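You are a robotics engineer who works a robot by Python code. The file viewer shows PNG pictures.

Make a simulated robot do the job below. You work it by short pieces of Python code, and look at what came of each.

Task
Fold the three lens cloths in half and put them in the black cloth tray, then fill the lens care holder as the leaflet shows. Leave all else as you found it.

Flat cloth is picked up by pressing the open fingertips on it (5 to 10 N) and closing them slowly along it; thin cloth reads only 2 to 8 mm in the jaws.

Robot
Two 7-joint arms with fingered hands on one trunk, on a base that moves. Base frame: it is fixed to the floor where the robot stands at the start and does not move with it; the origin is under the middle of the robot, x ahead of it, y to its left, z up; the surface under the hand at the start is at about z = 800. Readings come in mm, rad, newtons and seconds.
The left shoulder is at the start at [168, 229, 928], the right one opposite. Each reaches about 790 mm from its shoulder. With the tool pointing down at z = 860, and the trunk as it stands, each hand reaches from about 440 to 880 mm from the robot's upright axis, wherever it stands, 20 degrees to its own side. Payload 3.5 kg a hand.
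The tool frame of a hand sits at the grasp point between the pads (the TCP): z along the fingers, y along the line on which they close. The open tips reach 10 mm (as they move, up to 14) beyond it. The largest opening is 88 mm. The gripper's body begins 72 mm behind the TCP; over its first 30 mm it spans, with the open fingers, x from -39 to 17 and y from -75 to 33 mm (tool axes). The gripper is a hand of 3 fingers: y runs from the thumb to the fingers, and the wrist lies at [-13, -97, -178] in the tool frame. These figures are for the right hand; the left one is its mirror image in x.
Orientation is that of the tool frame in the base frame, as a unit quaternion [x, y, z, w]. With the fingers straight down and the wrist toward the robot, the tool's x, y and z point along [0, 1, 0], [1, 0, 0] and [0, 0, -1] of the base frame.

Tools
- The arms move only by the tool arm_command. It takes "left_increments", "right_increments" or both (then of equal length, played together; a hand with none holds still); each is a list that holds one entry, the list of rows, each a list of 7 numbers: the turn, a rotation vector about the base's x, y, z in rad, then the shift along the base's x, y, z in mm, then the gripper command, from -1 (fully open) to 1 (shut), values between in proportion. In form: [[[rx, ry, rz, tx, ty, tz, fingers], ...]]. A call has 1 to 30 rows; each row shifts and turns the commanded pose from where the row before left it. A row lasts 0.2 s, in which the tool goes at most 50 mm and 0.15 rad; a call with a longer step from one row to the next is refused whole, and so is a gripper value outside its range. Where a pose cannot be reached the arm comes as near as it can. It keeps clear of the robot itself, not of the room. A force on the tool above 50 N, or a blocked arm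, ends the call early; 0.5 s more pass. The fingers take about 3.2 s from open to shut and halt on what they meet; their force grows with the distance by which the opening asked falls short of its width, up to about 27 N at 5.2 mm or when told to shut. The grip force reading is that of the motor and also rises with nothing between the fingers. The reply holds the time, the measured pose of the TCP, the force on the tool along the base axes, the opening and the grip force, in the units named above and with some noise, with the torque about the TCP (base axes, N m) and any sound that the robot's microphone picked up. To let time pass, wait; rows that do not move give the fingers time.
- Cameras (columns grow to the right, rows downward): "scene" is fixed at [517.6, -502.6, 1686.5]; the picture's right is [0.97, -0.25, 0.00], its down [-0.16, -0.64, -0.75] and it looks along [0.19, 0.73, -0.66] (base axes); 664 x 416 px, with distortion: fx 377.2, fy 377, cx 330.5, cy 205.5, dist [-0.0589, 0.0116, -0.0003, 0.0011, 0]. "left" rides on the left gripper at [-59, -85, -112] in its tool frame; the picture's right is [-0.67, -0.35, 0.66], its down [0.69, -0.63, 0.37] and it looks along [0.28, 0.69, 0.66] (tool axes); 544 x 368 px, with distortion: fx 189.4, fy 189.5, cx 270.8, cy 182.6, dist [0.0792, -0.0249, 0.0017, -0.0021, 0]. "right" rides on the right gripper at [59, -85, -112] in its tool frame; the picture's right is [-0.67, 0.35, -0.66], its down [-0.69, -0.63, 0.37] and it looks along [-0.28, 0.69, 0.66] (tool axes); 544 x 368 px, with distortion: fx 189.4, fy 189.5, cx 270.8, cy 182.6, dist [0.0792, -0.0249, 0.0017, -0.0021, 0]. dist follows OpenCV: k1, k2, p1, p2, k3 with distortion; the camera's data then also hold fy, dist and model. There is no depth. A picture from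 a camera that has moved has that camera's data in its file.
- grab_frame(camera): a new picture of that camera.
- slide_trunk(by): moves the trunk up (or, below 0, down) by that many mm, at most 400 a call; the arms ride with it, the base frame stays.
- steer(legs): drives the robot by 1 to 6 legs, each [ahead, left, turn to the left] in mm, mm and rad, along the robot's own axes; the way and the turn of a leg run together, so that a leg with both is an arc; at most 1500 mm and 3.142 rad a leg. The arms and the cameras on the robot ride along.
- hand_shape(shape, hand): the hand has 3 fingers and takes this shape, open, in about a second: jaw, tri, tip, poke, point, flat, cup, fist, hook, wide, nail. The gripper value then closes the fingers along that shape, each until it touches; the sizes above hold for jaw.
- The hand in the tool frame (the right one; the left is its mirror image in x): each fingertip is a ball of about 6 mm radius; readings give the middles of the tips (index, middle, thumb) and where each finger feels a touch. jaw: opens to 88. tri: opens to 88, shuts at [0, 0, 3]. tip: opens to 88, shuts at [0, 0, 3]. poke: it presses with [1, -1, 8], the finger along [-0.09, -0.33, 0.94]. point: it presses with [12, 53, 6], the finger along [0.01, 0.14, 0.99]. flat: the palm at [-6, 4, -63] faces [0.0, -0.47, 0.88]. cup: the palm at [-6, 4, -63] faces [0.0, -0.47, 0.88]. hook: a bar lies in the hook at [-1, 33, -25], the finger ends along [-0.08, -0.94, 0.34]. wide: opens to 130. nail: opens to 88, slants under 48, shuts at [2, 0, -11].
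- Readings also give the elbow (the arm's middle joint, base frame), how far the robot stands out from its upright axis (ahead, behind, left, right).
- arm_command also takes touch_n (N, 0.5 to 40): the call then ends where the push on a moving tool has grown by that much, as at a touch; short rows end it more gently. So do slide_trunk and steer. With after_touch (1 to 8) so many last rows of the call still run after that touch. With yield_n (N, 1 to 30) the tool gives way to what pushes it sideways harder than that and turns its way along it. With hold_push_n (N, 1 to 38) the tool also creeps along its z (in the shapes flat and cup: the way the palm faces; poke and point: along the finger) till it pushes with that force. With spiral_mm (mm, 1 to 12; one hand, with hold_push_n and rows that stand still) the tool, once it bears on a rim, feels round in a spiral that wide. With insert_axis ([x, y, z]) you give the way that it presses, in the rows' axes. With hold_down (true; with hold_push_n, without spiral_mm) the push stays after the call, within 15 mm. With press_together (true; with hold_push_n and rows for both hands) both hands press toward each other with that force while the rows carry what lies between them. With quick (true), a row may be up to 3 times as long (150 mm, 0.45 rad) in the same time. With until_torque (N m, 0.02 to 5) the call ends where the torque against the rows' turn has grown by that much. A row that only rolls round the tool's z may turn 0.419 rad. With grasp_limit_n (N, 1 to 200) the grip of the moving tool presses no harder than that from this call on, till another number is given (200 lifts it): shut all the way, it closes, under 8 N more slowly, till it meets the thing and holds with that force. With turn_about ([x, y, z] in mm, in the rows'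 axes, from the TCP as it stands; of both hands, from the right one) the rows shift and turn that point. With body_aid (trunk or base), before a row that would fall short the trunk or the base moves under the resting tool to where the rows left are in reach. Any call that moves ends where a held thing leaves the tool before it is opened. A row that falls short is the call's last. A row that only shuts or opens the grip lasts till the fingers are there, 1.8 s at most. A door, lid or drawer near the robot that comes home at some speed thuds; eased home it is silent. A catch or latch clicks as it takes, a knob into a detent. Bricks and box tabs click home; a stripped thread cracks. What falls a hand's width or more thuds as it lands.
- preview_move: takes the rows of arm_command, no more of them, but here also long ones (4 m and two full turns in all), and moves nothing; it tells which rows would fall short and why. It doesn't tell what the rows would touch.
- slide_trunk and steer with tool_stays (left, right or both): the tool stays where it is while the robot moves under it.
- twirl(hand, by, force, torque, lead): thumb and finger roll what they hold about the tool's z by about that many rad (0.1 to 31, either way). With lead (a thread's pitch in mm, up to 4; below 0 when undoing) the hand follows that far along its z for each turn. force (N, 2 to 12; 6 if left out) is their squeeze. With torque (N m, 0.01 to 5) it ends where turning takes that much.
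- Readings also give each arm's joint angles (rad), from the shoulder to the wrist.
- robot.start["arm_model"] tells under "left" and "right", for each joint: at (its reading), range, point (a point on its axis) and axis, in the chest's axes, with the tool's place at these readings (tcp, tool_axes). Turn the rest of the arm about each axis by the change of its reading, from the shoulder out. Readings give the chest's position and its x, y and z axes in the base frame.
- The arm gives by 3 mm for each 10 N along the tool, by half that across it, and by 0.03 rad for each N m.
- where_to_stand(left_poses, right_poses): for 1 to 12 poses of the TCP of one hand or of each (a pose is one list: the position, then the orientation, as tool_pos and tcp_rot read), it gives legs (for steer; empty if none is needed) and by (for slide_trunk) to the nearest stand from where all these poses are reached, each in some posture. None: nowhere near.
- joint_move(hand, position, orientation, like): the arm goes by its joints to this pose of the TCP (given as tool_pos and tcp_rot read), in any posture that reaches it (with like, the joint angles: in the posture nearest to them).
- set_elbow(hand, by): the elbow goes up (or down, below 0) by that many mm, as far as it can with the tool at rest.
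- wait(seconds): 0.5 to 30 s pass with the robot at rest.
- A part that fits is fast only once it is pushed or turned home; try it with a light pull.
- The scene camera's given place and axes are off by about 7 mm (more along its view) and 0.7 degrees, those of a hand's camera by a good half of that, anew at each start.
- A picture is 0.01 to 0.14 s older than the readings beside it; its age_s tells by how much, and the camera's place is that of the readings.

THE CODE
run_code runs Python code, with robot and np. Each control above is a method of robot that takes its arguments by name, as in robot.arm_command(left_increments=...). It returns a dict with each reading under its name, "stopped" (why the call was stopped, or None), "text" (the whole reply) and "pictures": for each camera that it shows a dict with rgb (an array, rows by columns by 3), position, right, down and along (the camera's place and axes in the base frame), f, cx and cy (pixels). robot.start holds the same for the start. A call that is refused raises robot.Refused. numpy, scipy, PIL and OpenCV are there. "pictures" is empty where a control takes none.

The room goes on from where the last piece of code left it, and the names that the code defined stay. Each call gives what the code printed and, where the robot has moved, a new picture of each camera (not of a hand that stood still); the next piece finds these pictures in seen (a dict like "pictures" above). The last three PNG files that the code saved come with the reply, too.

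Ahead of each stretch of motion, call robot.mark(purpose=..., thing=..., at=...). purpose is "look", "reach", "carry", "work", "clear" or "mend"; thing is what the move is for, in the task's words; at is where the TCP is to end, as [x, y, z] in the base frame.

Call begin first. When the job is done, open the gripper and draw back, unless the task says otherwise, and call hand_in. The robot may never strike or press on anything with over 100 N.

Request:
begin()

```text
The code runs in /workdir/runs/start0.
t: 0.0
left_tool_pos: [347.8, 439.7, 1020.3]
left_tcp_rot: [0.707, 0.707, 0.0, 0.0]
left_ft_force: [0.0, 0.0, 0.0]
left_moment: [0.0, 0.0, 0.0]
left_grip_width: 87.7
left_finger_force: 0.1
left_shape: jaw
left_fingertips: [[-4.7, 49.0, 2.1], [9.6, 49.5, 3.7], [0.3, -50.5, 1.2]]
left_joint angles: [2.871, 0.391, 1.194, 2.023, -0.965, -2.496, -0.948]
left_elbow: [365.0, 195.0, 1154.0]
right_tool_pos: [458.1, -4.5, 1054.4]
right_tcp_rot: [0.708, 0.706, -0.001, 0.0]
right_ft_force: [0.0, 0.0, 0.0]
right_moment: [0.0, 0.0, 0.0]
right_grip_width: 87.6
right_finger_force: 0.0
right_shape: jaw
right_fingertips: [[3.6, 49.0, 1.8], [-9.6, 49.9, 3.1], [-0.2, -50.1, 1.1]]
right_joint angles: [2.714, 0.84, -1.072, 1.761, -2.435, 2.524, -2.609]
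right_elbow: [389.0, -282.0, 1127.0]
trunk travel left (down, up): [-24.0, 431.0]
robot x, y, heading: [-1.7, -2.1, 0.001]
stands out: [520.0, 250.0, 510.0, 340.0]
chest position: [115.0, 0.6, 914.0]
chest axes: [[0.8829, -0.0003, -0.4695], [0.0, 1.0, -0.0006], [0.4695, 0.0005, 0.8829]]
at 0 s; pictures: scene, right, left
```

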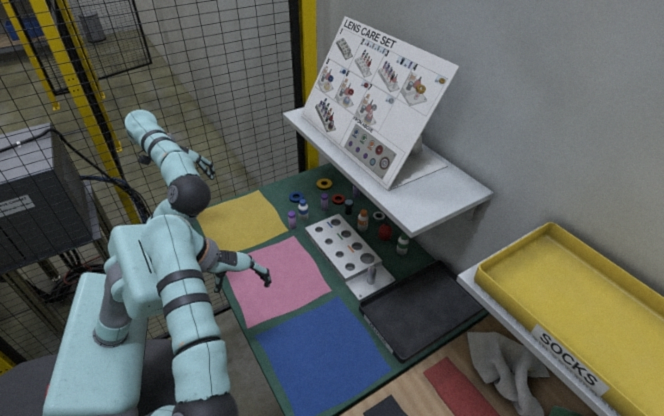

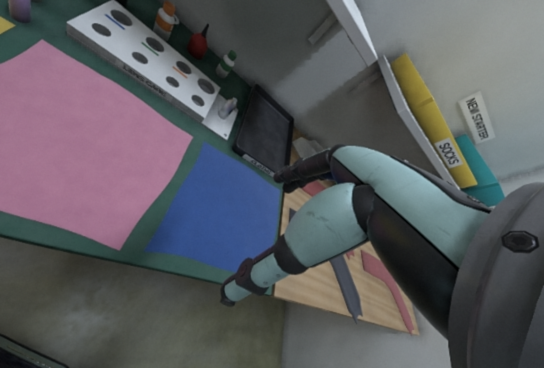

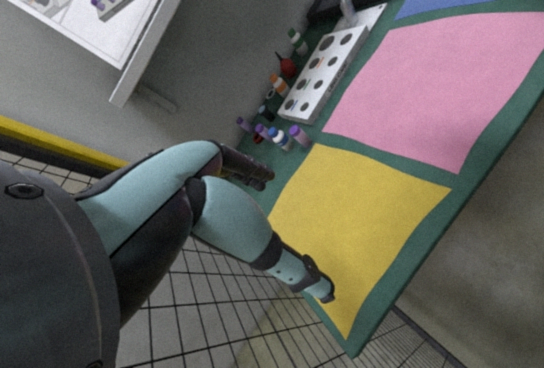

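```python
import numpy as np, cv2, os
from PIL import Image
print(os.getcwd(), os.listdir('.'))
print(robot.start.keys())
P=robot.start['pictures']
for k,v in P.items():
    print(k,{a:(b if a!='rgb' else b.shape) for a,b in v.items()})
def crop(rgb,x0,y0,x1,y1,s,name):
    im=cv2.resize(rgb[y0:y1,x0:x1],None,fx=s,fy=s,interpolation=cv2.INTER_CUBIC)
    Image.fromarray(im).save(name); return im
crop(P['scene']['rgb'],290,5,470,195,6,'a.png')
crop(P['scene']['rgb'],270,160,450,310,6,'b.png')
print(robot.start['arm_model'])
```

```text
/workdir/runs/start0 ['now.json', '.link', '.new', '.mark', '.shown', 'printed.txt', 'pics']
dict_keys(['stopped', 'text', 't', 'left_tool_pos', 'left_tcp_rot', 'left_ft_force', 'left_moment', 'left_grip_width', 'left_finger_force', 'left_shape', 'left_fingertips', 'left_joint angles', 'left_elbow', 'right_tool_pos', 'right_tcp_rot', 'right_ft_force', 'right_moment', 'right_grip_width', 'right_finger_force', 'right_shape', 'right_fingertips', 'right_joint angles', 'right_elbow', 'trunk travel left (down, up)', 'robot x, y, heading', 'stands out', 'chest position', 'chest axes', 'pictures', 'arm_model'])
scene {'position': array([ 517.6, -502.6, 1686.5]), 'right': array([ 0.969 , -0.2472,  0.    ]), 'down': array([-0.1634, -0.6405, -0.7504]), 'along': array([ 0.1855,  0.7271, -0.661 ]), 'f': 377.2, 'cx': 330.5, 'cy': 205.5, 'fy': 377.0, 'dist': array([-0.0589,  0.0116, -0.0003,  0.0011,  0.    ]), 'model': 'radial', 'age_s': 0.087, 'rgb': (416, 664, 3)}
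right {'position': array([ 374.3,   54.7, 1166.4]), 'right': array([ 0.3513, -0.6697,  0.6544]), 'down': array([-0.6311, -0.6857, -0.3629]), 'along': array([ 0.6917, -0.2855, -0.6635]), 'f': 189.4, 'cx': 270.8, 'cy': 182.6, 'fy': 189.5, 'dist': array([ 0.0792, -0.0249,  0.0017, -0.0021,  0.    ]), 'model': 'radial', 'age_s': 0.03, 'rgb': (368, 544, 3)}
left {'position': array([ 262.1,  379.8, 1131.6]), 'right': array([-0.3492, -0.6702, -0.655 ]), 'down': array([-0.6317,  0.6847, -0.3637]), 'along': array([ 0.6921,  0.2868, -0.6623]), 'f': 189.4, 'cx': 270.8, 'cy': 182.6, 'fy': 189.5, 'dist': array([ 0.0792, -0.0249,  0.0017, -0.0021,  0.    ]), 'model': 'radial', 'age_s': 0.02, 'rgb': (368, 544, 3)}
{'left': {'at': [2.87054, 0.39078, 1.19381, 2.02231, -0.96569, -2.49652, -0.94859], 'range': [[-1.15192, 2.96706], [-0.40143, 2.56563], [-2.56563, 2.56563], [0.03491, 2.51327], [-2.86234, 2.86234], [-2.86234, 2.86234], [-3.00197, 3.00197]], 'point': [[35.0, 172.5, -0.3], [40.2, 228.3, 37.1], [63.8, 210.4, 122.4], [108.1, 194.2, 329.9], [68.5, 280.4, 344.2], [-20.0, 451.0, 314.5], [29.9, 451.0, 291.5]], 'axis': [[0.0018, -0.9552, -0.296], [-0.9647, -0.0795, 0.2509], [-0.262, 0.1973, -0.9447], [-0.8875, -0.4337, 0.1555], [0.4553, -0.8772, 0.1523], [-0.1593, -0.5057, 0.8479], [-0.9081, -0.0008, 0.4187]], 'slides': [False, False, False, False, False, False, False], 'tcp': [149.5, 438.5, 203.7], 'tool_axes': [[-0.0004, 1.0, 0.001], [0.8809, -0.0001, 0.4732], [0.4732, 0.0011, -0.8809]]}, 'right': {'at': [2.71381, 0.84003, -1.07198, 1.76069, -2.43439, 2.52322, -2.60892], 'range': [[-1.15192, 2.96706], [-0.40143, 2.56563], [-2.56563, 2.56563], [0.03491, 2.51327], [-2.86234, 2.86234], [-2.86234, 2.86234], [-3.00197, 3.00197]], 'point': [[35.1, -173.6, -0.5], [43.2, -229.7, 35.8], [75.0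, -253.3, 117.1], [141.8, -282.4, 316.9], [121.9, -199.6, 361.1], [61.3, -18.3, 396.6], [111.2, -18.4, 373.5]], 'axis': [[-0.0012, -0.9555, 0.295], [0.9119, -0.1221, -0.3919], [0.3514, -0.2611, 0.8991], [-0.9022, -0.3508, 0.2508], [-0.3118, 0.9324, 0.1827], [0.2704, 0.7461, -0.6085], [0.9074, -0.0012, -0.4202]], 'slides': [False, False, False, False, False, False, False], 'tcp': [230.7, -5.8, 285.6], 'tool_axes': [[0.0017, 1.0, 0.0009], [0.8817, -0.002, 0.4718], [0.4718, 0.0, -0.8817]]}}
at 0 s; pictures: a.png, b.png
```

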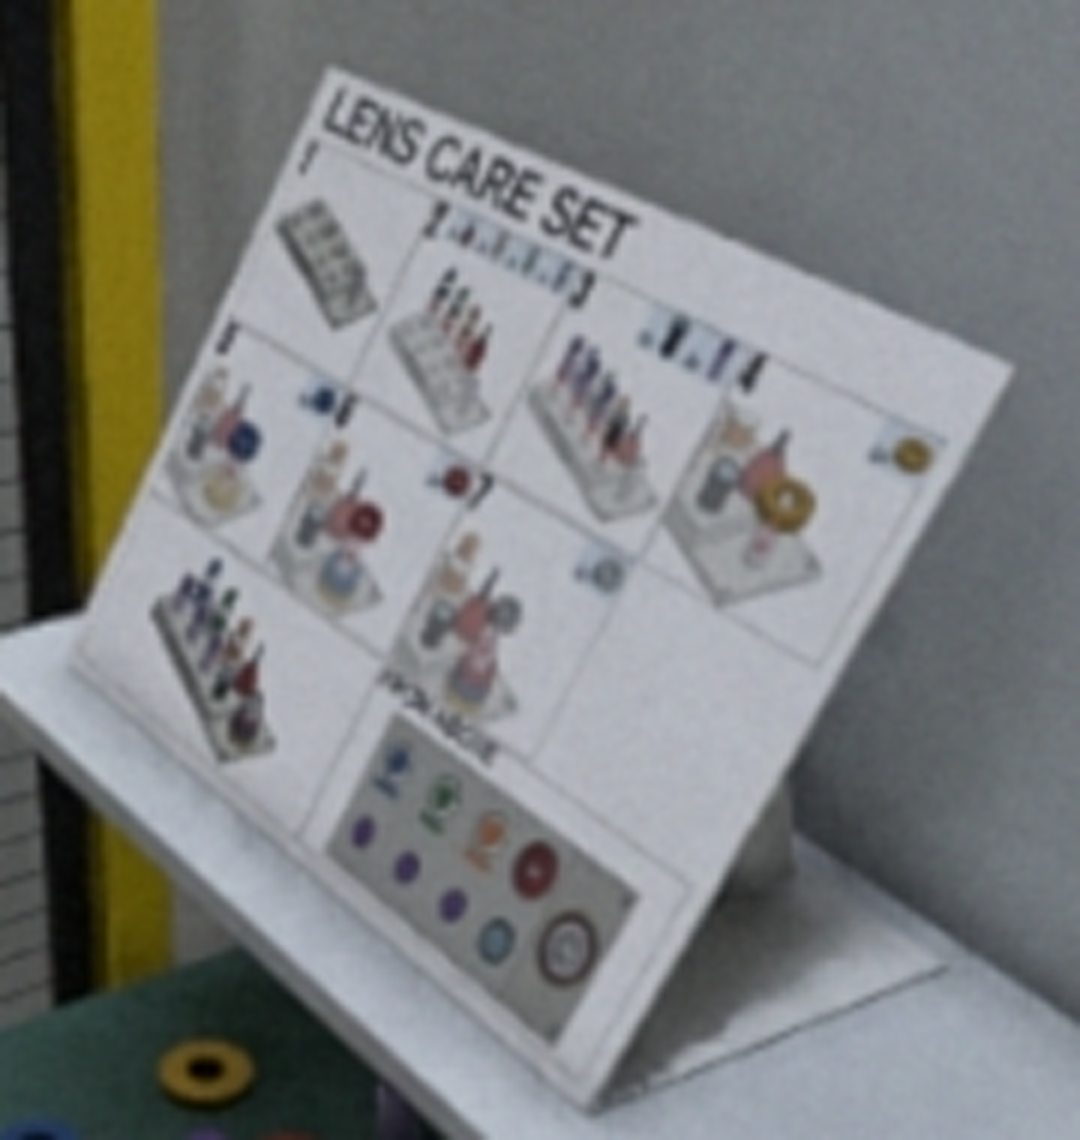

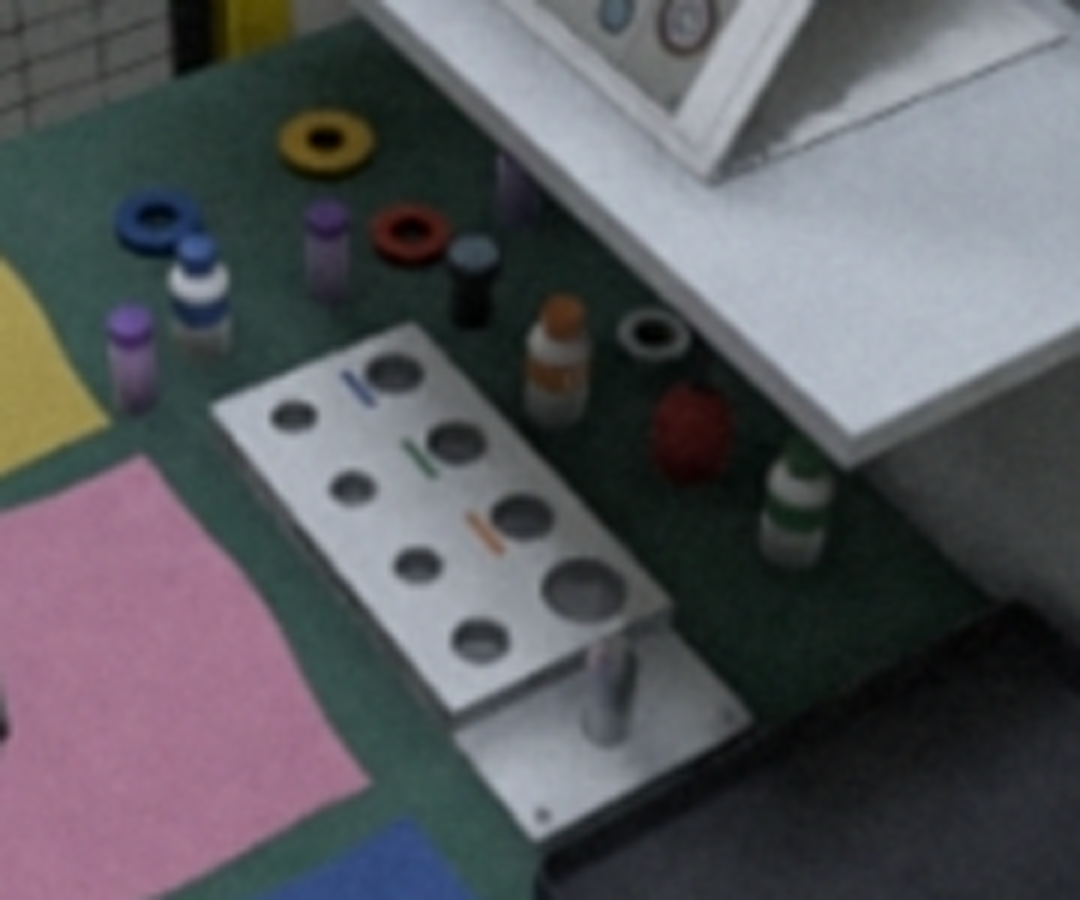

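```python
from scipy.spatial.transform import Rotation as Rot
def avg(cam,n=12):
    ims=[]
    for i in range(n):
        r=robot.grab_frame(camera=cam)
        p=r['pictures'][cam]; ims.append(p['rgb'].astype(np.float32))
    q=dict(p); q['rgb']=np.clip(np.mean(ims,0),0,255).astype(np.uint8); q['f32']=np.mean(ims,0)
    return q,r
S0,r=avg('scene',24)
print(r['text'])
R0,_=avg('right',12); L0,_=avg('left',12)
def K(p): return np.array([[p['f'],0,p['cx']],[0,p['fy'],p['cy']],[0,0,1.]])
def Rm(p): return np.array([p['right'],p['down'],p['along']])
def ray(p,u,v):
    n=cv2.undistortPointsIter(np.array([[[u,v]]],float),K(p),np.array(p['dist']),None,None,(cv2.TERM_CRITERIA_COUNT|cv2.TERM_CRITERIA_EPS,100,1e-10))[0,0]
    d=Rm(p).T@np.array([n[0],n[1],1.]); return d/np.linalg.norm(d)
def onz(p,u,v,z):
    d=ray(p,u,v); o=np.array(p['position']); return o+d*(z-o[2])/d[2]
def proj(p,X):
    X=np.atleast_2d(np.array(X,float)); c=(X-p['position'])@Rm(p).T
    x=c[:,0]/c[:,2]; y=c[:,1]/c[:,2]; k1,k2,p1,p2,k3=p['dist']; r2=x*x+y*y
    g=1+k1*r2+k2*r2*r2+k3*r2**3
    xd=x*g+2*p1*x*y+p2*(r2+2*x*x); yd=y*g+p1*(r2+2*y*y)+2*p2*x*y
    out=np.stack([p['f']*xd+p['cx'],p['fy']*yd+p['cy']],1)
    out[(c[:,2]<=1)|(r2>3.6)]=-1e4
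    return out
def tri(obs):
    A=np.zeros((3,3));b=np.zeros(3)
    for p,u,v in obs:
        d=ray(p,u,v);M=np.eye(3)-np.outer(d,d);A+=M;b+=M@p['position']
    X=np.linalg.solve(A,b)
    return X,[np.round(proj(p,X)[0]-[u,v],1) for p,u,v in obs]
def ortho(p,x0,x1,y0,y1,z,s=2,name=None,grid=50,gain=1):
    # picture: up = +x, left = +y
    xs=np.arange(x1,x0,-1/s); ys=np.arange(y1,y0,-1/s)
    XX,YY=np.meshgrid(xs,ys,indexing='ij')
    uv=proj(p,np.stack([XX.ravel(),YY.ravel(),np.full(XX.size,z)],1)).reshape(XX.shape+(2,)).astype(np.float32)
    im=cv2.remap(p['rgb'],uv[...,0],uv[...,1],cv2.INTER_CUBIC)
    if gain!=1: im=np.clip(255*(im/255.)**(1/gain),0,255).astype(np.uint8)
    im=np.ascontiguousarray(im)
    if grid:
        ov=im.copy()
        for x in np.arange(np.ceil(x0/grid)*grid,x1,grid):
            rr=int(round((x1-x)*s)); cv2.line(ov,(0,rr),(im.shape[1],rr),(255,255,255),1); cv2.putText(im,str(int(x)),(2,rr-2),0,0.4,(255,255,0),1);cv2.putText(ov,str(int(x)),(2,rr-2),0,0.4,(255,255,0),1)
        for y in np.arange(np.ceil(y0/grid)*grid,y1,grid):
            cc=int(round((y1-y)*s)); cv2.line(ov,(cc,0),(cc,im.shape[0]),(255,255,255),1); cv2.putText(im,str(int(y)),(cc+2,12),0,0.4,(255,255,0),1);cv2.putText(ov,str(int(y)),(cc+2,12),0,0.4,(255,255,0),1)
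        im=cv2.addWeighted(im,0.7,ov,0.3,0)
    if name: Image.fromarray(im).save(name)
    return im
crop(S0['rgb'],290,5,470,195,6,'a.png')
ortho(S0,300,1100,-550,600,800,1,'b.png',gain=1.3)
ortho(R0,300,1100,-550,600,800,1,'c.png',gain=1.3)
```

```text
taken
at 0 s; pictures: a.png, b.png, c.png
```

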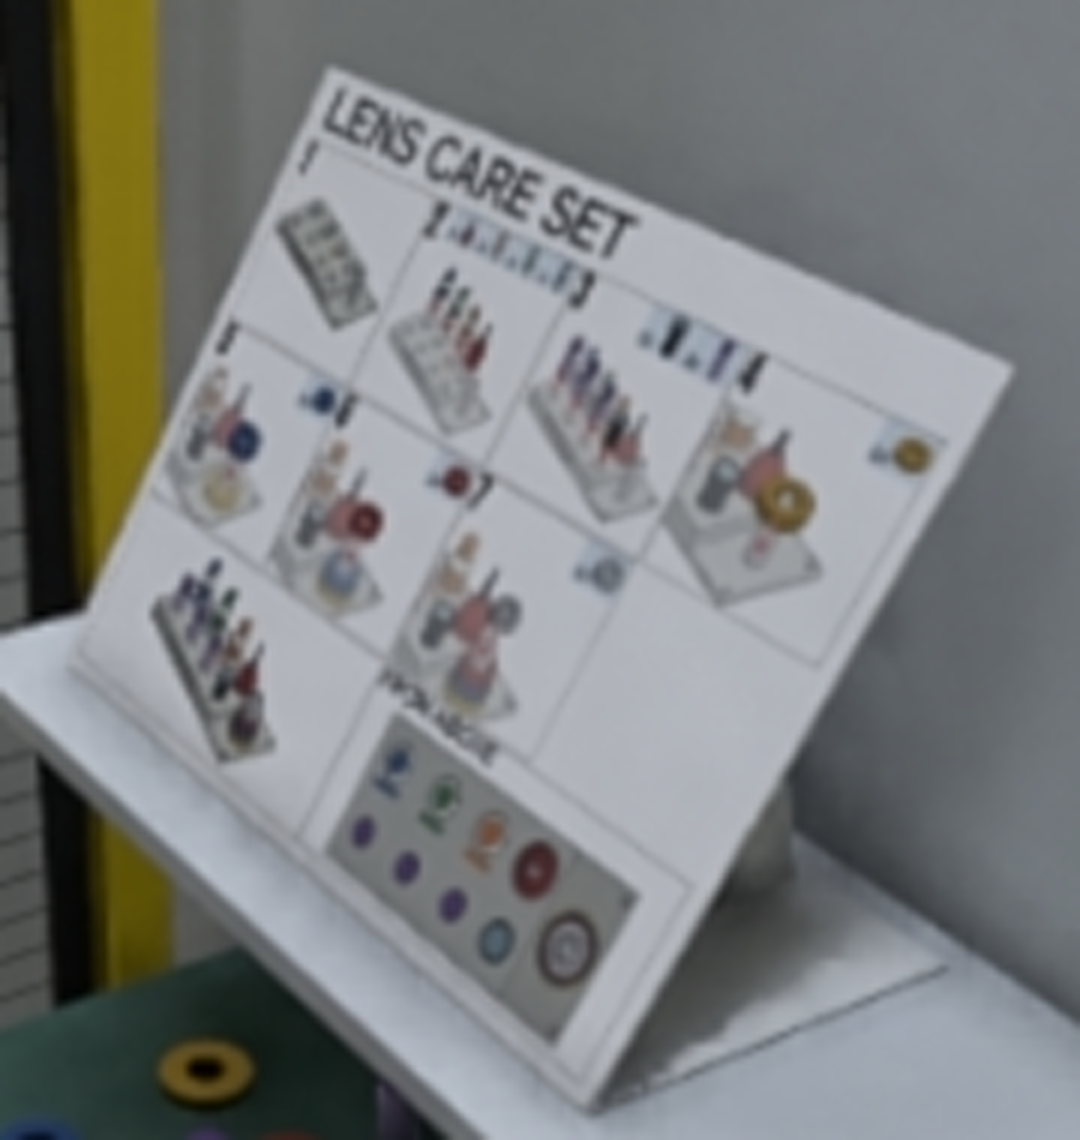

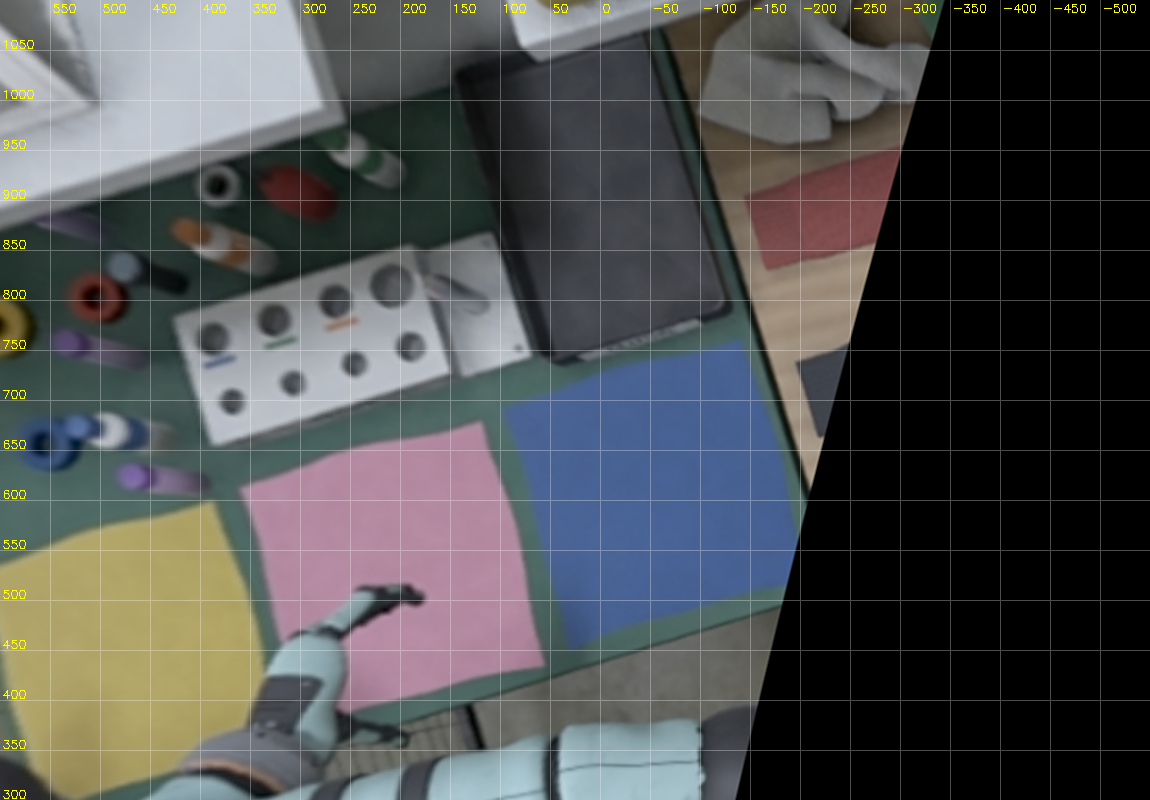

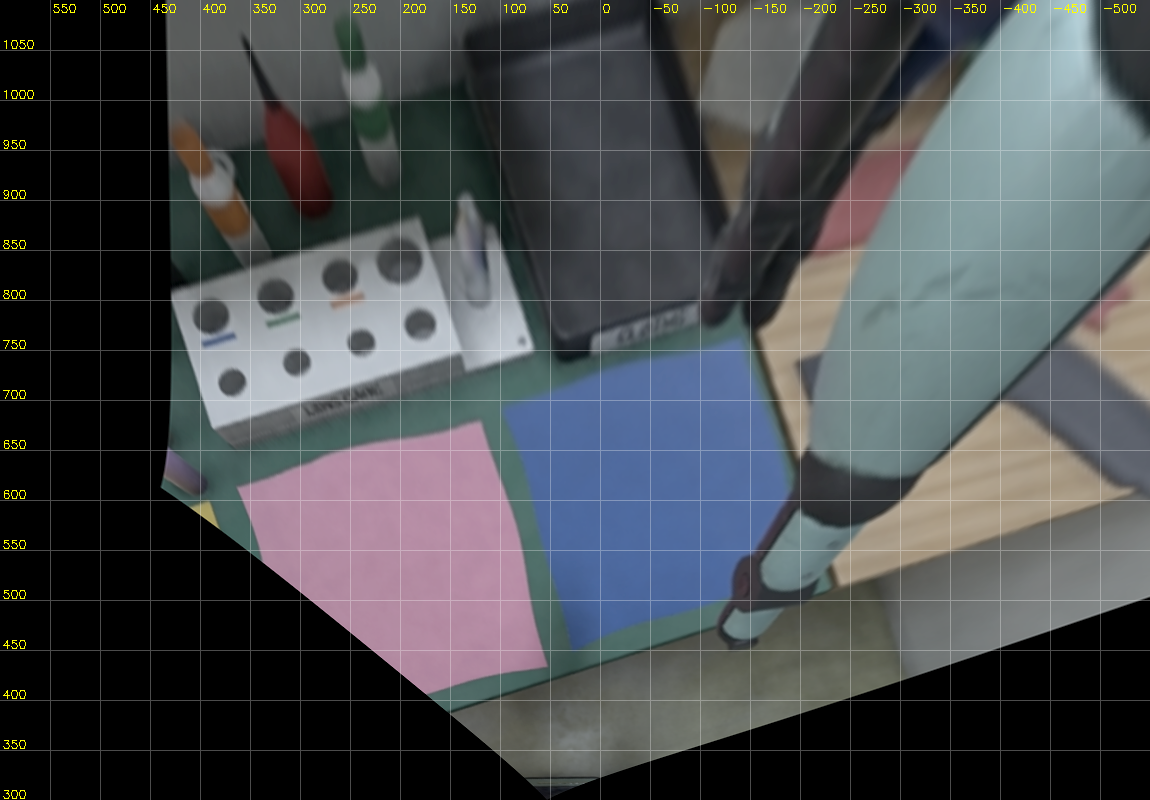

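```python
src=np.array([[330,68],[1015,370],[595,1110],[70,665]],float)/6+[290,5]-0.5+0.5/6
dst=np.array([[0,0],[1200,0],[1200,1000],[0,1000]],float)
H=cv2.getPerspectiveTransform(src.astype(np.float32),dst.astype(np.float32))
im=cv2.warpPerspective(S0['f32'],H,(1200,1000),flags=cv2.INTER_LANCZOS4)
bl=cv2.GaussianBlur(im,(0,0),9)
im=np.clip((im+(im-bl)*1.0)*1.25,0,255).astype(np.uint8)
Image.fromarray(im).save('a.png')
TH=np.radians(17.3)
def T2B(u,v,z=0): return np.array([u*np.cos(TH)-v*np.sin(TH),u*np.sin(TH)+v*np.cos(TH),z])
def B2T(X): X=np.array(X,float); return np.array([X[0]*np.cos(TH)+X[1]*np.sin(TH),-X[0]*np.sin(TH)+X[1]*np.cos(TH),X[2]])
def orthoT(p,x0,x1,y0,y1,z,s=2,name=None,grid=50,gain=1):
    xs=np.arange(x1,x0,-1/s); ys=np.arange(y1,y0,-1/s)
    UU,VV=np.meshgrid(xs,ys,indexing='ij')
    XX=UU*np.cos(TH)-VV*np.sin(TH); YY=UU*np.sin(TH)+VV*np.cos(TH)
    uv=proj(p,np.stack([XX.ravel(),YY.ravel(),np.full(XX.size,z)],1)).reshape(XX.shape+(2,)).astype(np.float32)
    im=cv2.remap(p['rgb'],uv[...,0],uv[...,1],cv2.INTER_CUBIC)
    if gain!=1: im=np.clip(255*(im/255.)**(1/gain),0,255).astype(np.uint8)
    im=np.ascontiguousarray(im)
    if grid:
        ov=im.copy()
        for x in np.arange(np.ceil(x0/grid)*grid,x1,grid):
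            rr=int(round((x1-x)*s)); cv2.line(ov,(0,rr),(im.shape[1],rr),(255,255,255),1)
            for I in (im,ov): cv2.putText(I,str(int(x)),(2,rr-2),0,0.4,(255,255,0),1)
        for y in np.arange(np.ceil(y0/grid)*grid,y1,grid):
            cc=int(round((y1-y)*s)); cv2.line(ov,(cc,0),(cc,im.shape[0]),(255,255,255),1)
            for I in (im,ov): cv2.putText(I,str(int(y)),(cc+2,12),0,0.4,(255,255,0),1)
        im=cv2.addWeighted(im,0.75,ov,0.25,0)
    if name: Image.fromarray(im).save(name)
    return im
orthoT(S0,380,1080,-450,600,800,1.3,'b.png',gain=1.3)
orthoT(L0,380,1080,-450,600,800,1.3,'c.png',gain=1.3)
```

```text
at 0 s; pictures: a.png, b.png, c.png
```

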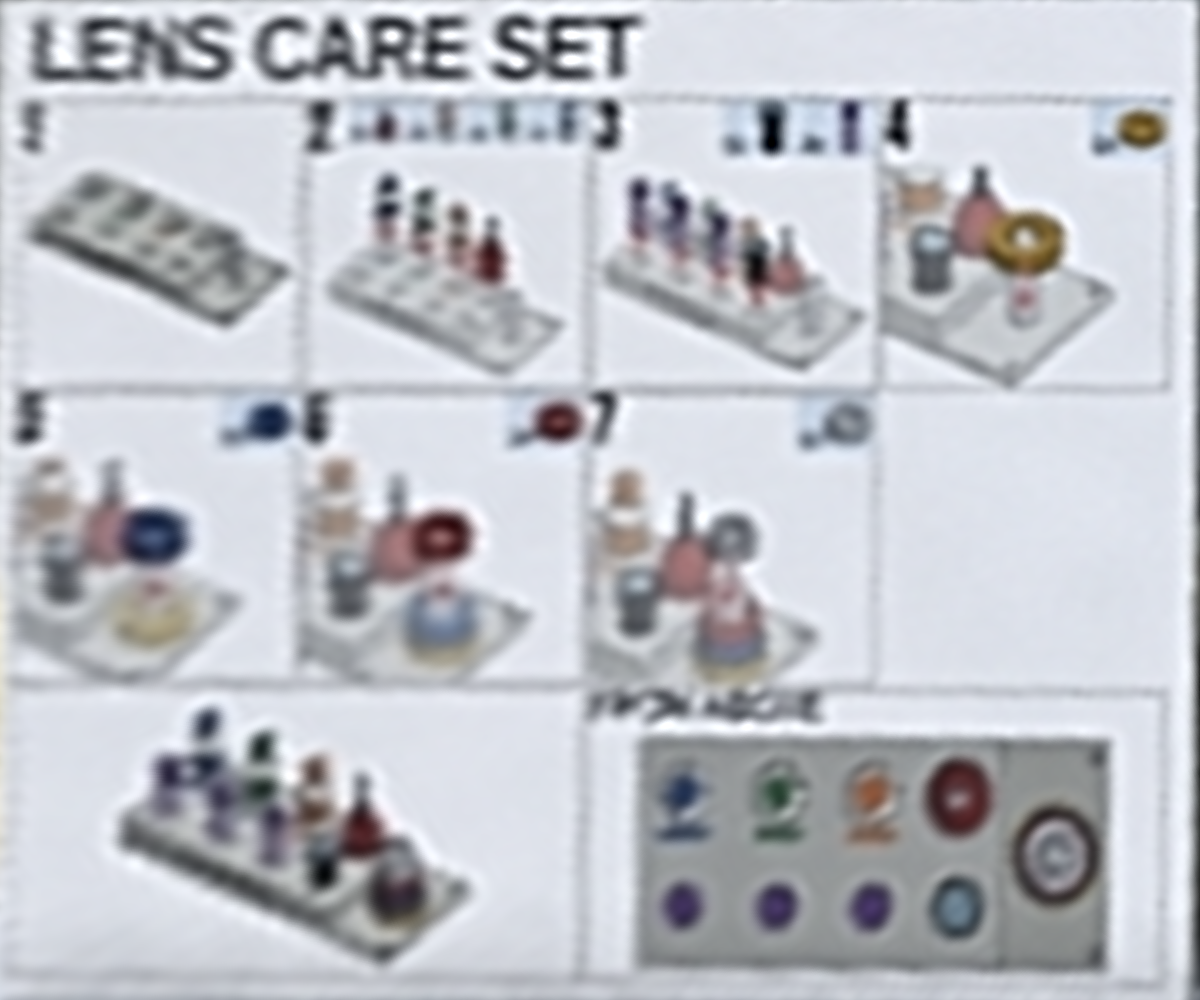

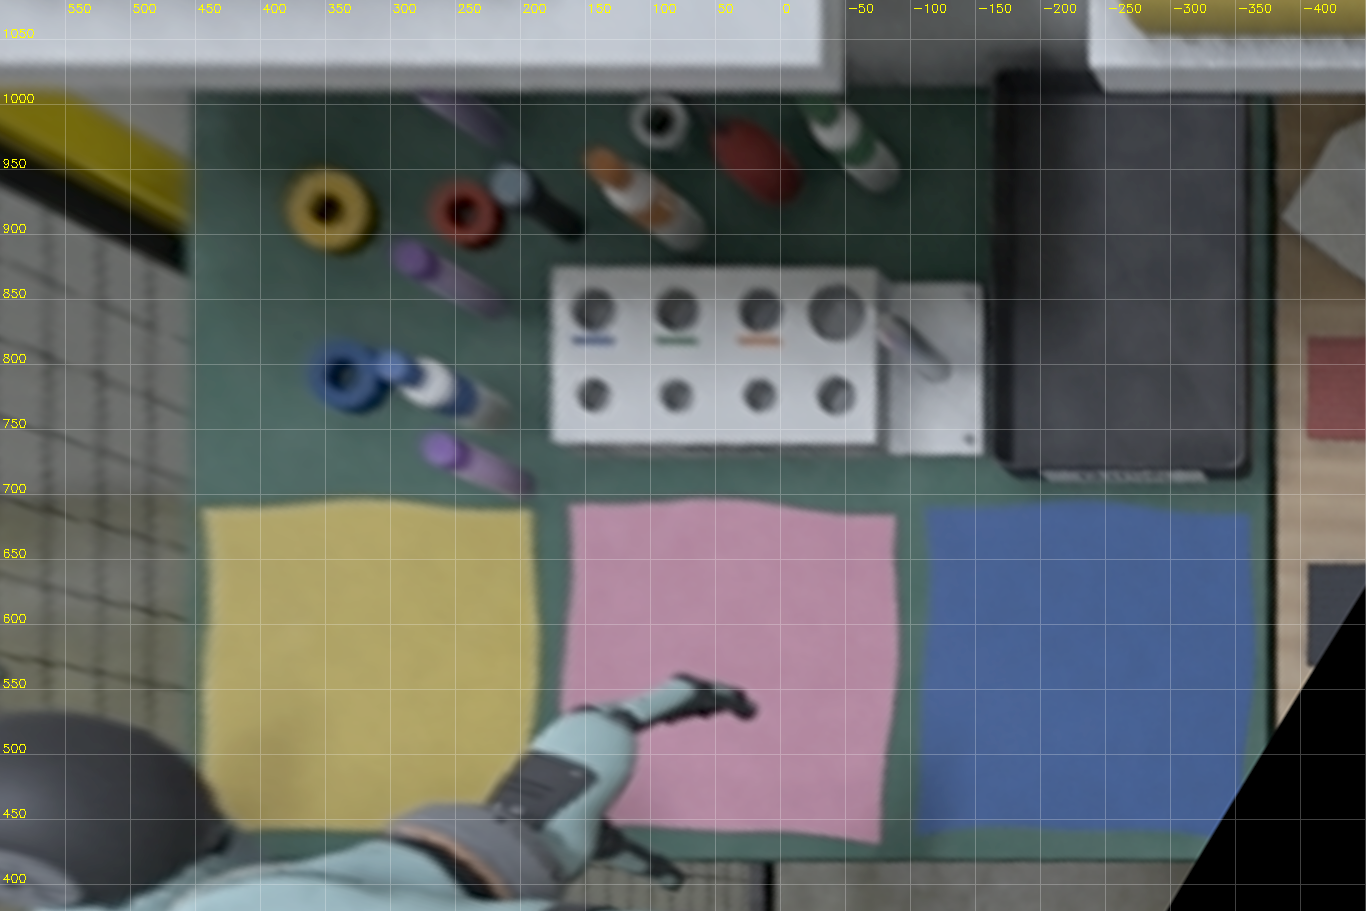

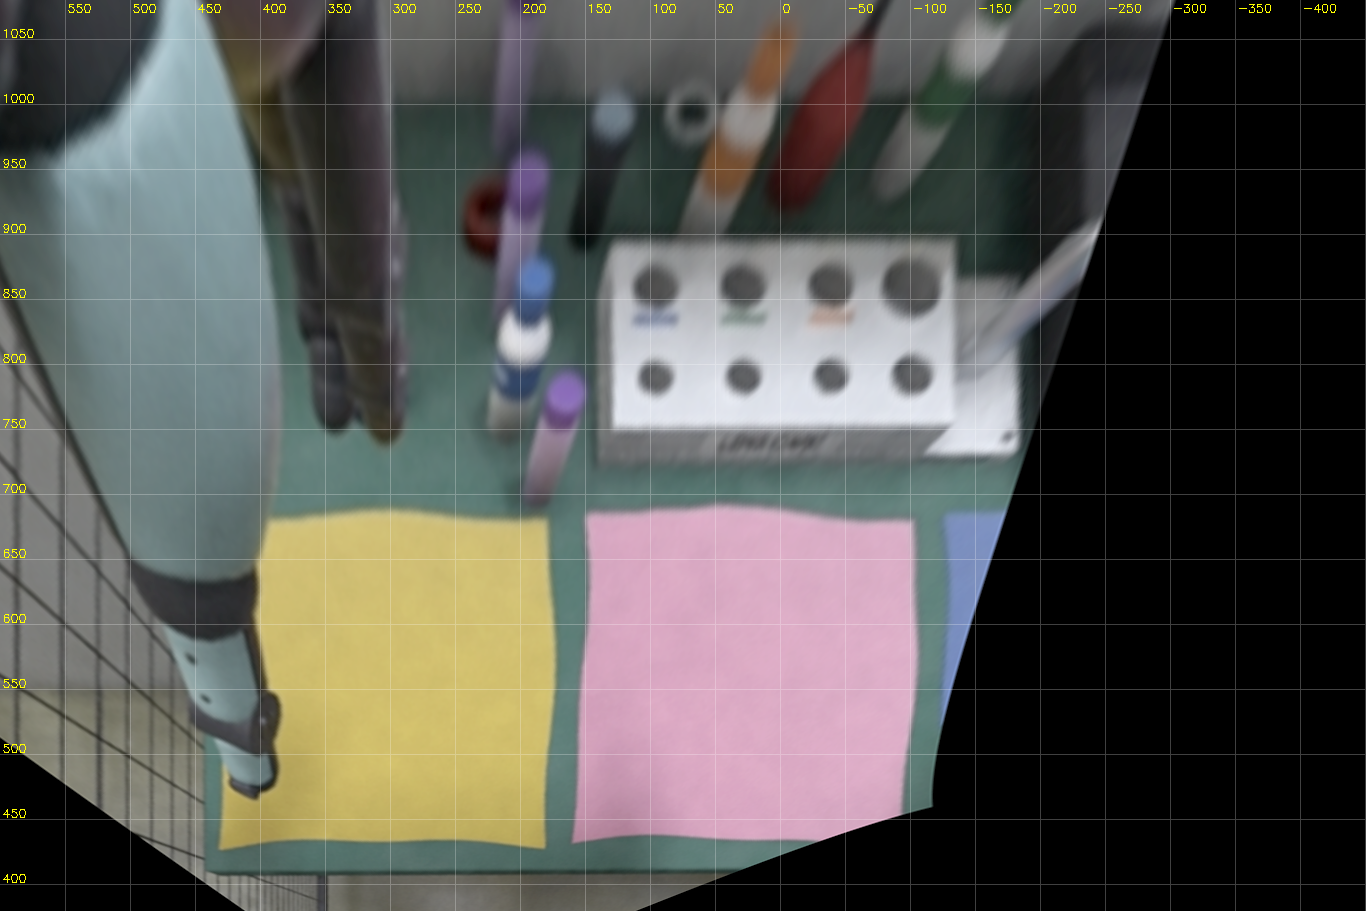

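```python
def show(p,x0,y0,x1,y1,s,name,gain=1.0,step=10,pts=None):
    rgb=p['rgb']
    im=cv2.resize(rgb[y0:y1,x0:x1],None,fx=s,fy=s,interpolation=cv2.INTER_CUBIC)
    if gain!=1: im=np.clip(255*(im/255.)**(1/gain),0,255).astype(np.uint8)
    im=np.ascontiguousarray(im)
    if step:
        for x in range(int(np.ceil(x0/step)*step),x1,step):
            c=int((x-x0+0.5)*s); cv2.line(im,(c,0),(c,6),(255,255,0),1)
            if x%(2*step)==0: cv2.putText(im,str(x),(c-10,18),0,0.38,(255,255,0),1)
        for y in range(int(np.ceil(y0/step)*step),y1,step):
            c=int((y-y0+0.5)*s); cv2.line(im,(0,c),(6,c),(255,255,0),1)
            if y%(2*step)==0: cv2.putText(im,str(y),(8,c+4),0,0.38,(255,255,0),1)
    if pts is not None:
        for u,v in proj(p,pts):
            if u>-1e3: cv2.circle(im,(int(round((u-x0+0.5)*s)),int(round((v-y0+0.5)*s))),2,(255,0,0),-1)
    if name: Image.fromarray(im).save(name)
    return im
show(S0,0,0,664,416,2,'a.png',1.3,20)
show(R0,0,0,544,368,2.5,'b.png',1.3,20)
show(L0,0,0,544,368,2.5,'c.png',1.3,20)
```

```text
at 0 s; pictures: a.png, b.png, c.png
```

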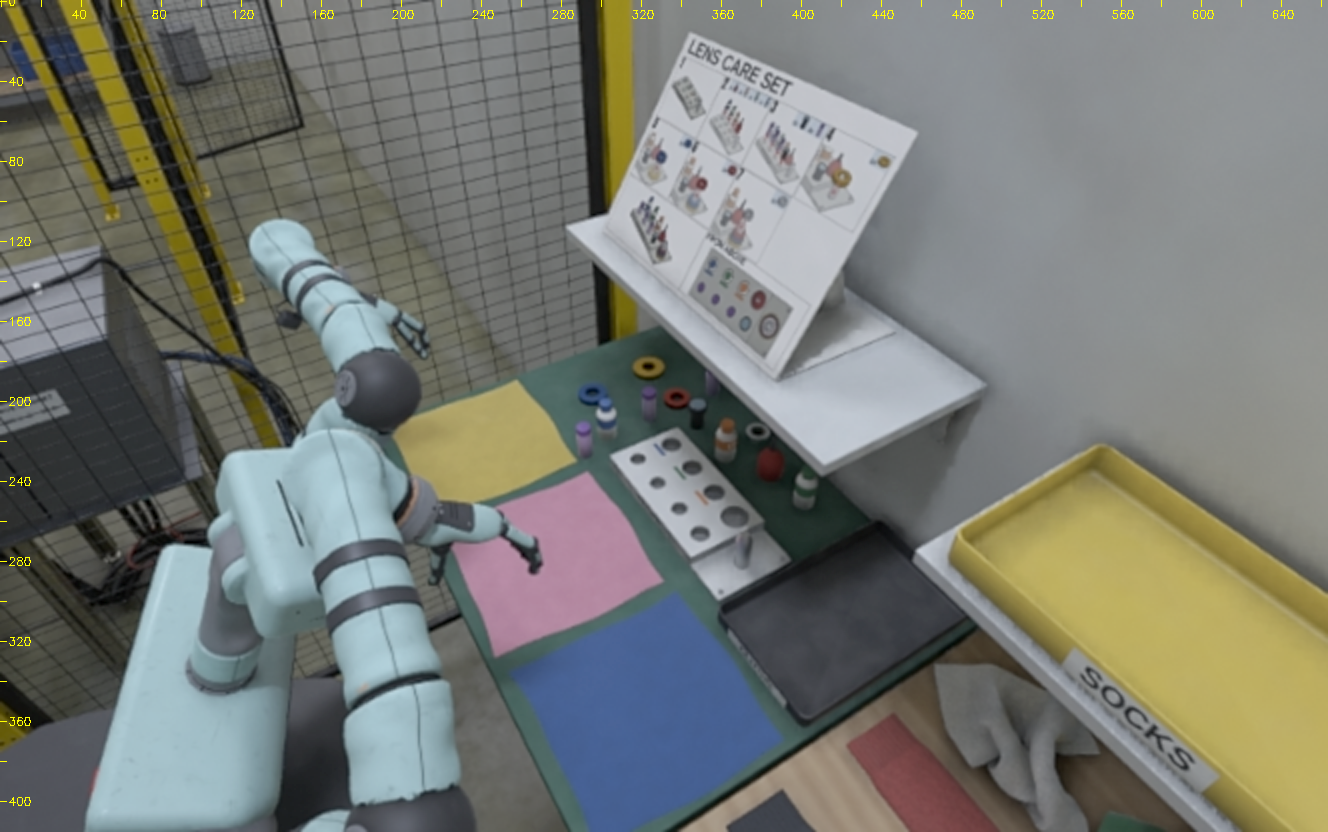

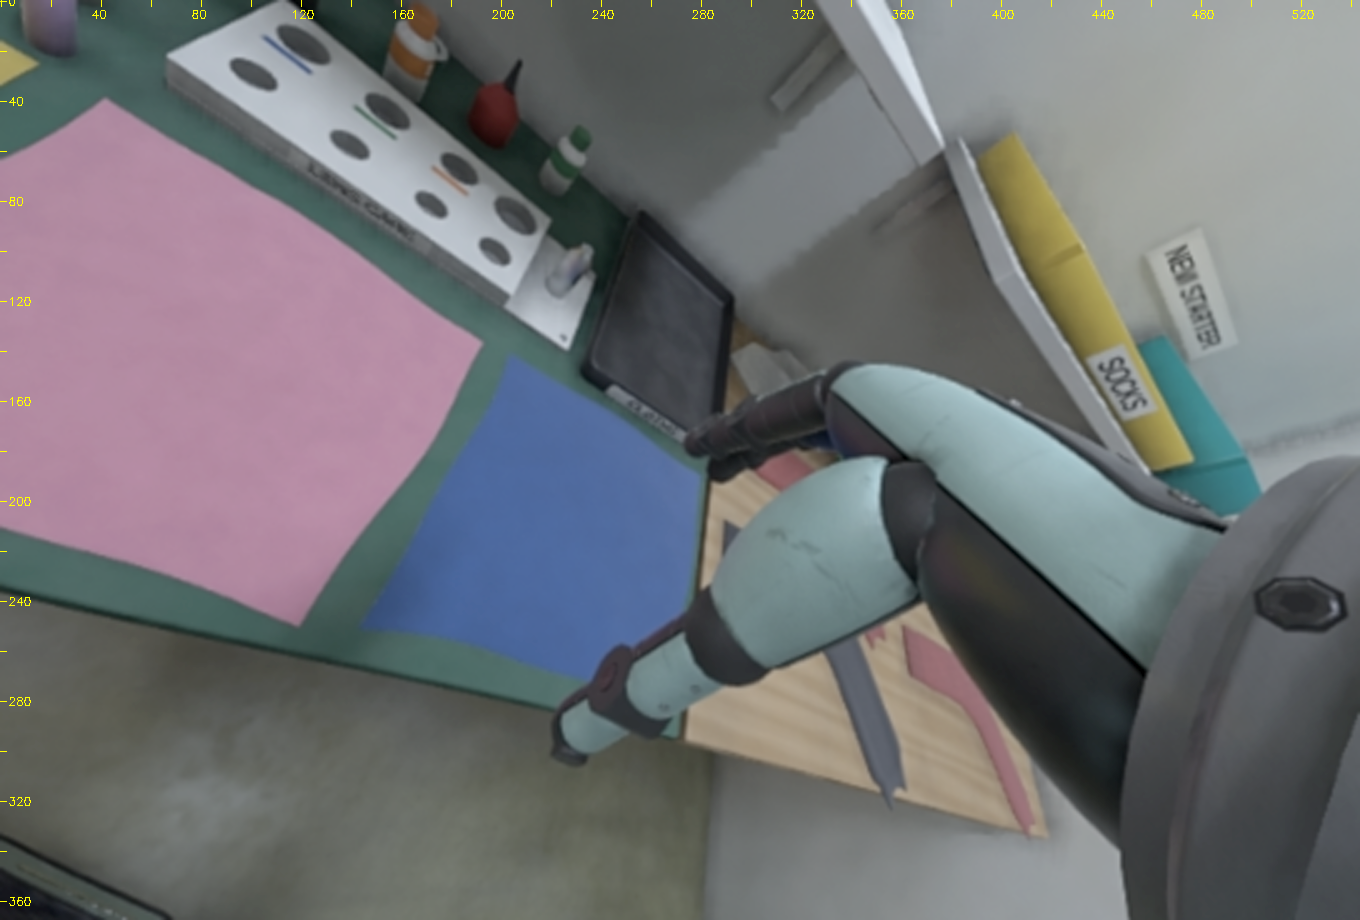

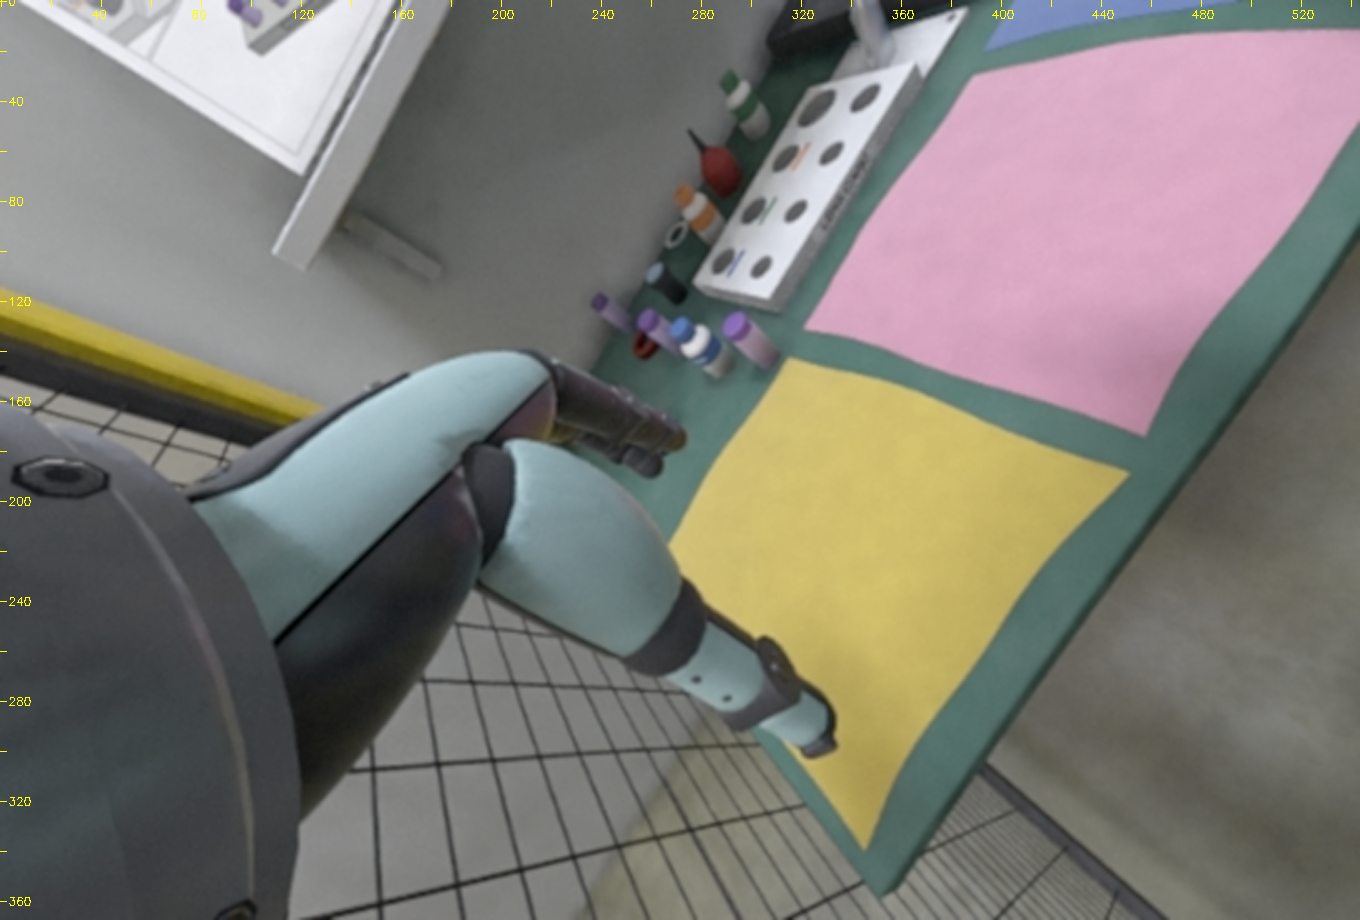

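```python
def t(name,obs):
    X,res=tri(obs); print(name,np.round(B2T(X)),res); return X
t('shelf1 LF',[(S0,283.5,113),(L0,109,100)])
t('shelf1 RB',[(S0,492.5,192),(R0,377,58)])
t('shelf2 LF',[(S0,458,275.5),(R0,383,55)])
t('pink far right',[(S0,331,290),(R0,192.5,137),(L0,388,29.5)])
t('pink far left',[(S0,293.5,236),(R0,42,39),(L0,321,130.5)])
t('pink near right',[(S0,247.5,328),(R0,119.5,250)])
t('blue far left',[(S0,338,296.5),(R0,205,141.5),(L0,393,20)])
t('yellow far right',[(S0,287.5,230),(R0,15,25),(L0,315,142)])
t('tray far left top',[(S0,438,260),(R0,255,83)])
t('tray far right top',[(S0,487,312),(R0,293,119)])
t('tray near left top',[(S0,360,304),(R0,234,144)])
t('hole blue',[(S0,335.3,221.7),(R0,121,17.5),(L0,288.5,104.5)])
t('hole red',[(S0,366.7,258),(R0,206,85.5),(L0,326,42.5)])
t('hole v1',[(S0,318.5,229),(R0,101,29.5),(L0,304,106.3)])
t('hole k',[(S0,349.5,266.3),(R0,197,100.3),(L0,345.5,38.7)])
t('peg top',[(S0,371.5,267),(R0,233,100)])
for nm,uv in [('RF',(412.5,233)),('LF',(283.5,113)),('RB',(492.5,192))]:
    for z in (1050,1075,1100): print(nm,z,np.round(B2T(onz(S0,*uv,z))))
```

```text
shelf1 LF [ 771.  332. 1139.] [array([0.2, 0.6]), array([-1.6, -0.1])]
shelf1 RB [ 940. -316. 1159.] [array([-0.1, 18.7]), array([  8.5, -20.8])]
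shelf2 LF [ 827. -334. 1115.] [array([ -2.3, -24.2]), array([-5.8, 27.4])]
pink far right [677. -91. 808.] [array([-1.2,  0.2]), array([1.8, 0.8]), array([-2. ,  1.4])]
pink far left [684. 153. 808.] [array([-1.3,  0. ]), array([3.8, 3.6]), array([-2.3,  0.1])]
pink near right [431. -79. 804.] [array([-0.5,  0.3]), array([ 0.6, -1. ])]
blue far left [ 684. -118.  806.] [array([-0.9, -0.1]), array([1.1, 1.7]), array([-2.5,  1. ])]
yellow far right [678. 183. 811.] [array([-1.2,  0.5]), array([2.9, 2.6]), array([-2.4, -0.1])]
tray far left top [1006. -175.  823.] [array([ 0.1, -0.9]), array([-0.,  1.])]
tray far right top [1006. -369.  813.] [array([ 0.6, -4.1]), array([-0.3,  3. ])]
tray near left top [ 720. -177.  817.] [array([ 0.1, -0.4]), array([-0. ,  0.4])]
hole blue [820. 117. 831.] [array([-1.2,  0.5]), array([2.7, 2.8]), array([-2.1,  0.3])]
hole red [818. -63. 832.] [array([-1.2,  0.1]), array([1.8, 2. ]), array([-2.,  1.])]
hole v1 [756. 115. 832.] [array([-1.3,  0.5]), array([3. , 2.8]), array([-2.3,  0.3])]
hole k [756. -63. 832.] [array([-1.4,  0.4]), array([2. , 1.5]), array([-2.2,  1.3])]
peg top [ 794. -121.  867.] [array([ 0. , -0.2]), array([0. , 0.2])]
RF 1050 [ 837. -204. 1050.]
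RF 1075 [ 818. -221. 1075.]
RF 1100 [ 798. -238. 1100.]
LF 1050 [ 842.  494. 1050.]
LF 1075 [ 823.  450. 1075.]
LF 1100 [ 803.  405. 1100.]
RB 1050 [1123. -200. 1050.]
RB 1075 [1092. -217. 1075.]
RB 1100 [1062. -234. 1100.]
at 0 s; pictures: none, as the robot has not moved
```

```python
AM=robot.start['arm_model']
st=robot.start
def chest(r): return np.array(r['chest position'],float), np.array(r['chest axes'],float).T
def fk(side,q,ch):
    m=AM[side]; pts=np.array(m['point'],float); ax=np.array(m['axis'],float); dq=np.array(q)-np.array(m['at'])
    R=np.eye(3); t=np.zeros(3); out=[]; axs=[]
    for i in range(7):
        p=R@pts[i]+t; a=R@ax[i]; a/=np.linalg.norm(a); out.append(p); axs.append(a)
        Q=Rot.from_rotvec(a*dq[i]).as_matrix(); R=Q@R; t=Q@(t-p)+p
    tcp=R@np.array(m['tcp'])+t; TR=R@np.array(m['tool_axes']).T
    c,C=ch
    return (np.array(out)@C.T+c), C@tcp+c, C@TR, np.array(axs)@C.T
for s in ('left','right'):
    pts,tcp,TR,axs=fk(s,st[s+'_joint angles'],chest(st))
    print(s,np.round(pts),np.round(tcp),np.round(TR,2),st[s+'_elbow'],st[s+'_tool_pos'])
    print(np.round(axs,2))
    print('tool frame', np.round((pts[5:]-tcp)@TR))
allp=[]
for s in ('left','right'):
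    pts,tcp,TR,axs=fk(s,st[s+'_joint angles'],chest(st)); allp+=list(pts)+[tcp]
allp+= [R0['position'],L0['position']]
show(S0,80,90,320,416,3.5,'a.png',1.3,20,np.array(allp))
for nm,uv in [('S2 LF',(458,275.5)),('RF',(412.5,233)),('RB',(492.5,192))]:
    print(nm,np.round(B2T(onz(S0,*uv,1139))))
t('shelf2 LF',[(S0,458,275.5),(R0,401,111)])
```

```text
left [[ 146.  173.  897.]
 [ 168.  229.  928.]
 [ 229.  211.  992.]
 [ 365.  195. 1155.]
 [ 337.  281. 1186.]
 [ 245.  452. 1201.]
 [ 278.  452. 1157.]] [ 343.  439. 1023.] [[-0.    1.    0.01]
 [ 1.    0.   -0.  ]
 [-0.    0.01 -1.  ]] [365.0, 195.0, 1154.0] [347.8, 439.7, 1020.3]
[[-0.14 -0.96 -0.26]
 [-0.73 -0.08  0.67]
 [-0.67  0.2  -0.71]
 [-0.71 -0.43  0.55]
 [ 0.47 -0.88 -0.08]
 [ 0.26 -0.5   0.82]
 [-0.61 -0.    0.8 ]]
tool frame [[  13.  -97. -178.]
 [  13.  -64. -134.]]
right [[ 146. -173.  897.]
 [ 170. -229.  925.]
 [ 236. -253.  982.]
 [ 389. -282. 1127.]
 [ 392. -199. 1176.]
 [ 355.  -17. 1235.]
 [ 388.  -18. 1192.]] [ 453.   -5. 1058.] [[ 0.  1.  0.]
 [ 1. -0. -0.]
 [-0.  0. -1.]] [389.0, -282.0, 1127.0] [458.1, -4.5, 1054.4]
[[ 0.14 -0.96  0.26]
 [ 0.62 -0.12 -0.77]
 [ 0.73 -0.26  0.63]
 [-0.68 -0.35  0.65]
 [-0.19  0.93  0.31]
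 [-0.05  0.75 -0.66]
 [ 0.6  -0.   -0.8 ]]
tool frame [[ -13.  -97. -178.]
 [ -13.  -64. -134.]]
S2 LF [ 767. -391. 1139.]
RF [ 768. -264. 1139.]
RB [1014. -261. 1139.]
shelf2 LF [ 772. -389. 1129.] [array([-0.2,  1.4]), array([ 0.5, -1.3])]
at 0 s; pictures: a.png
```

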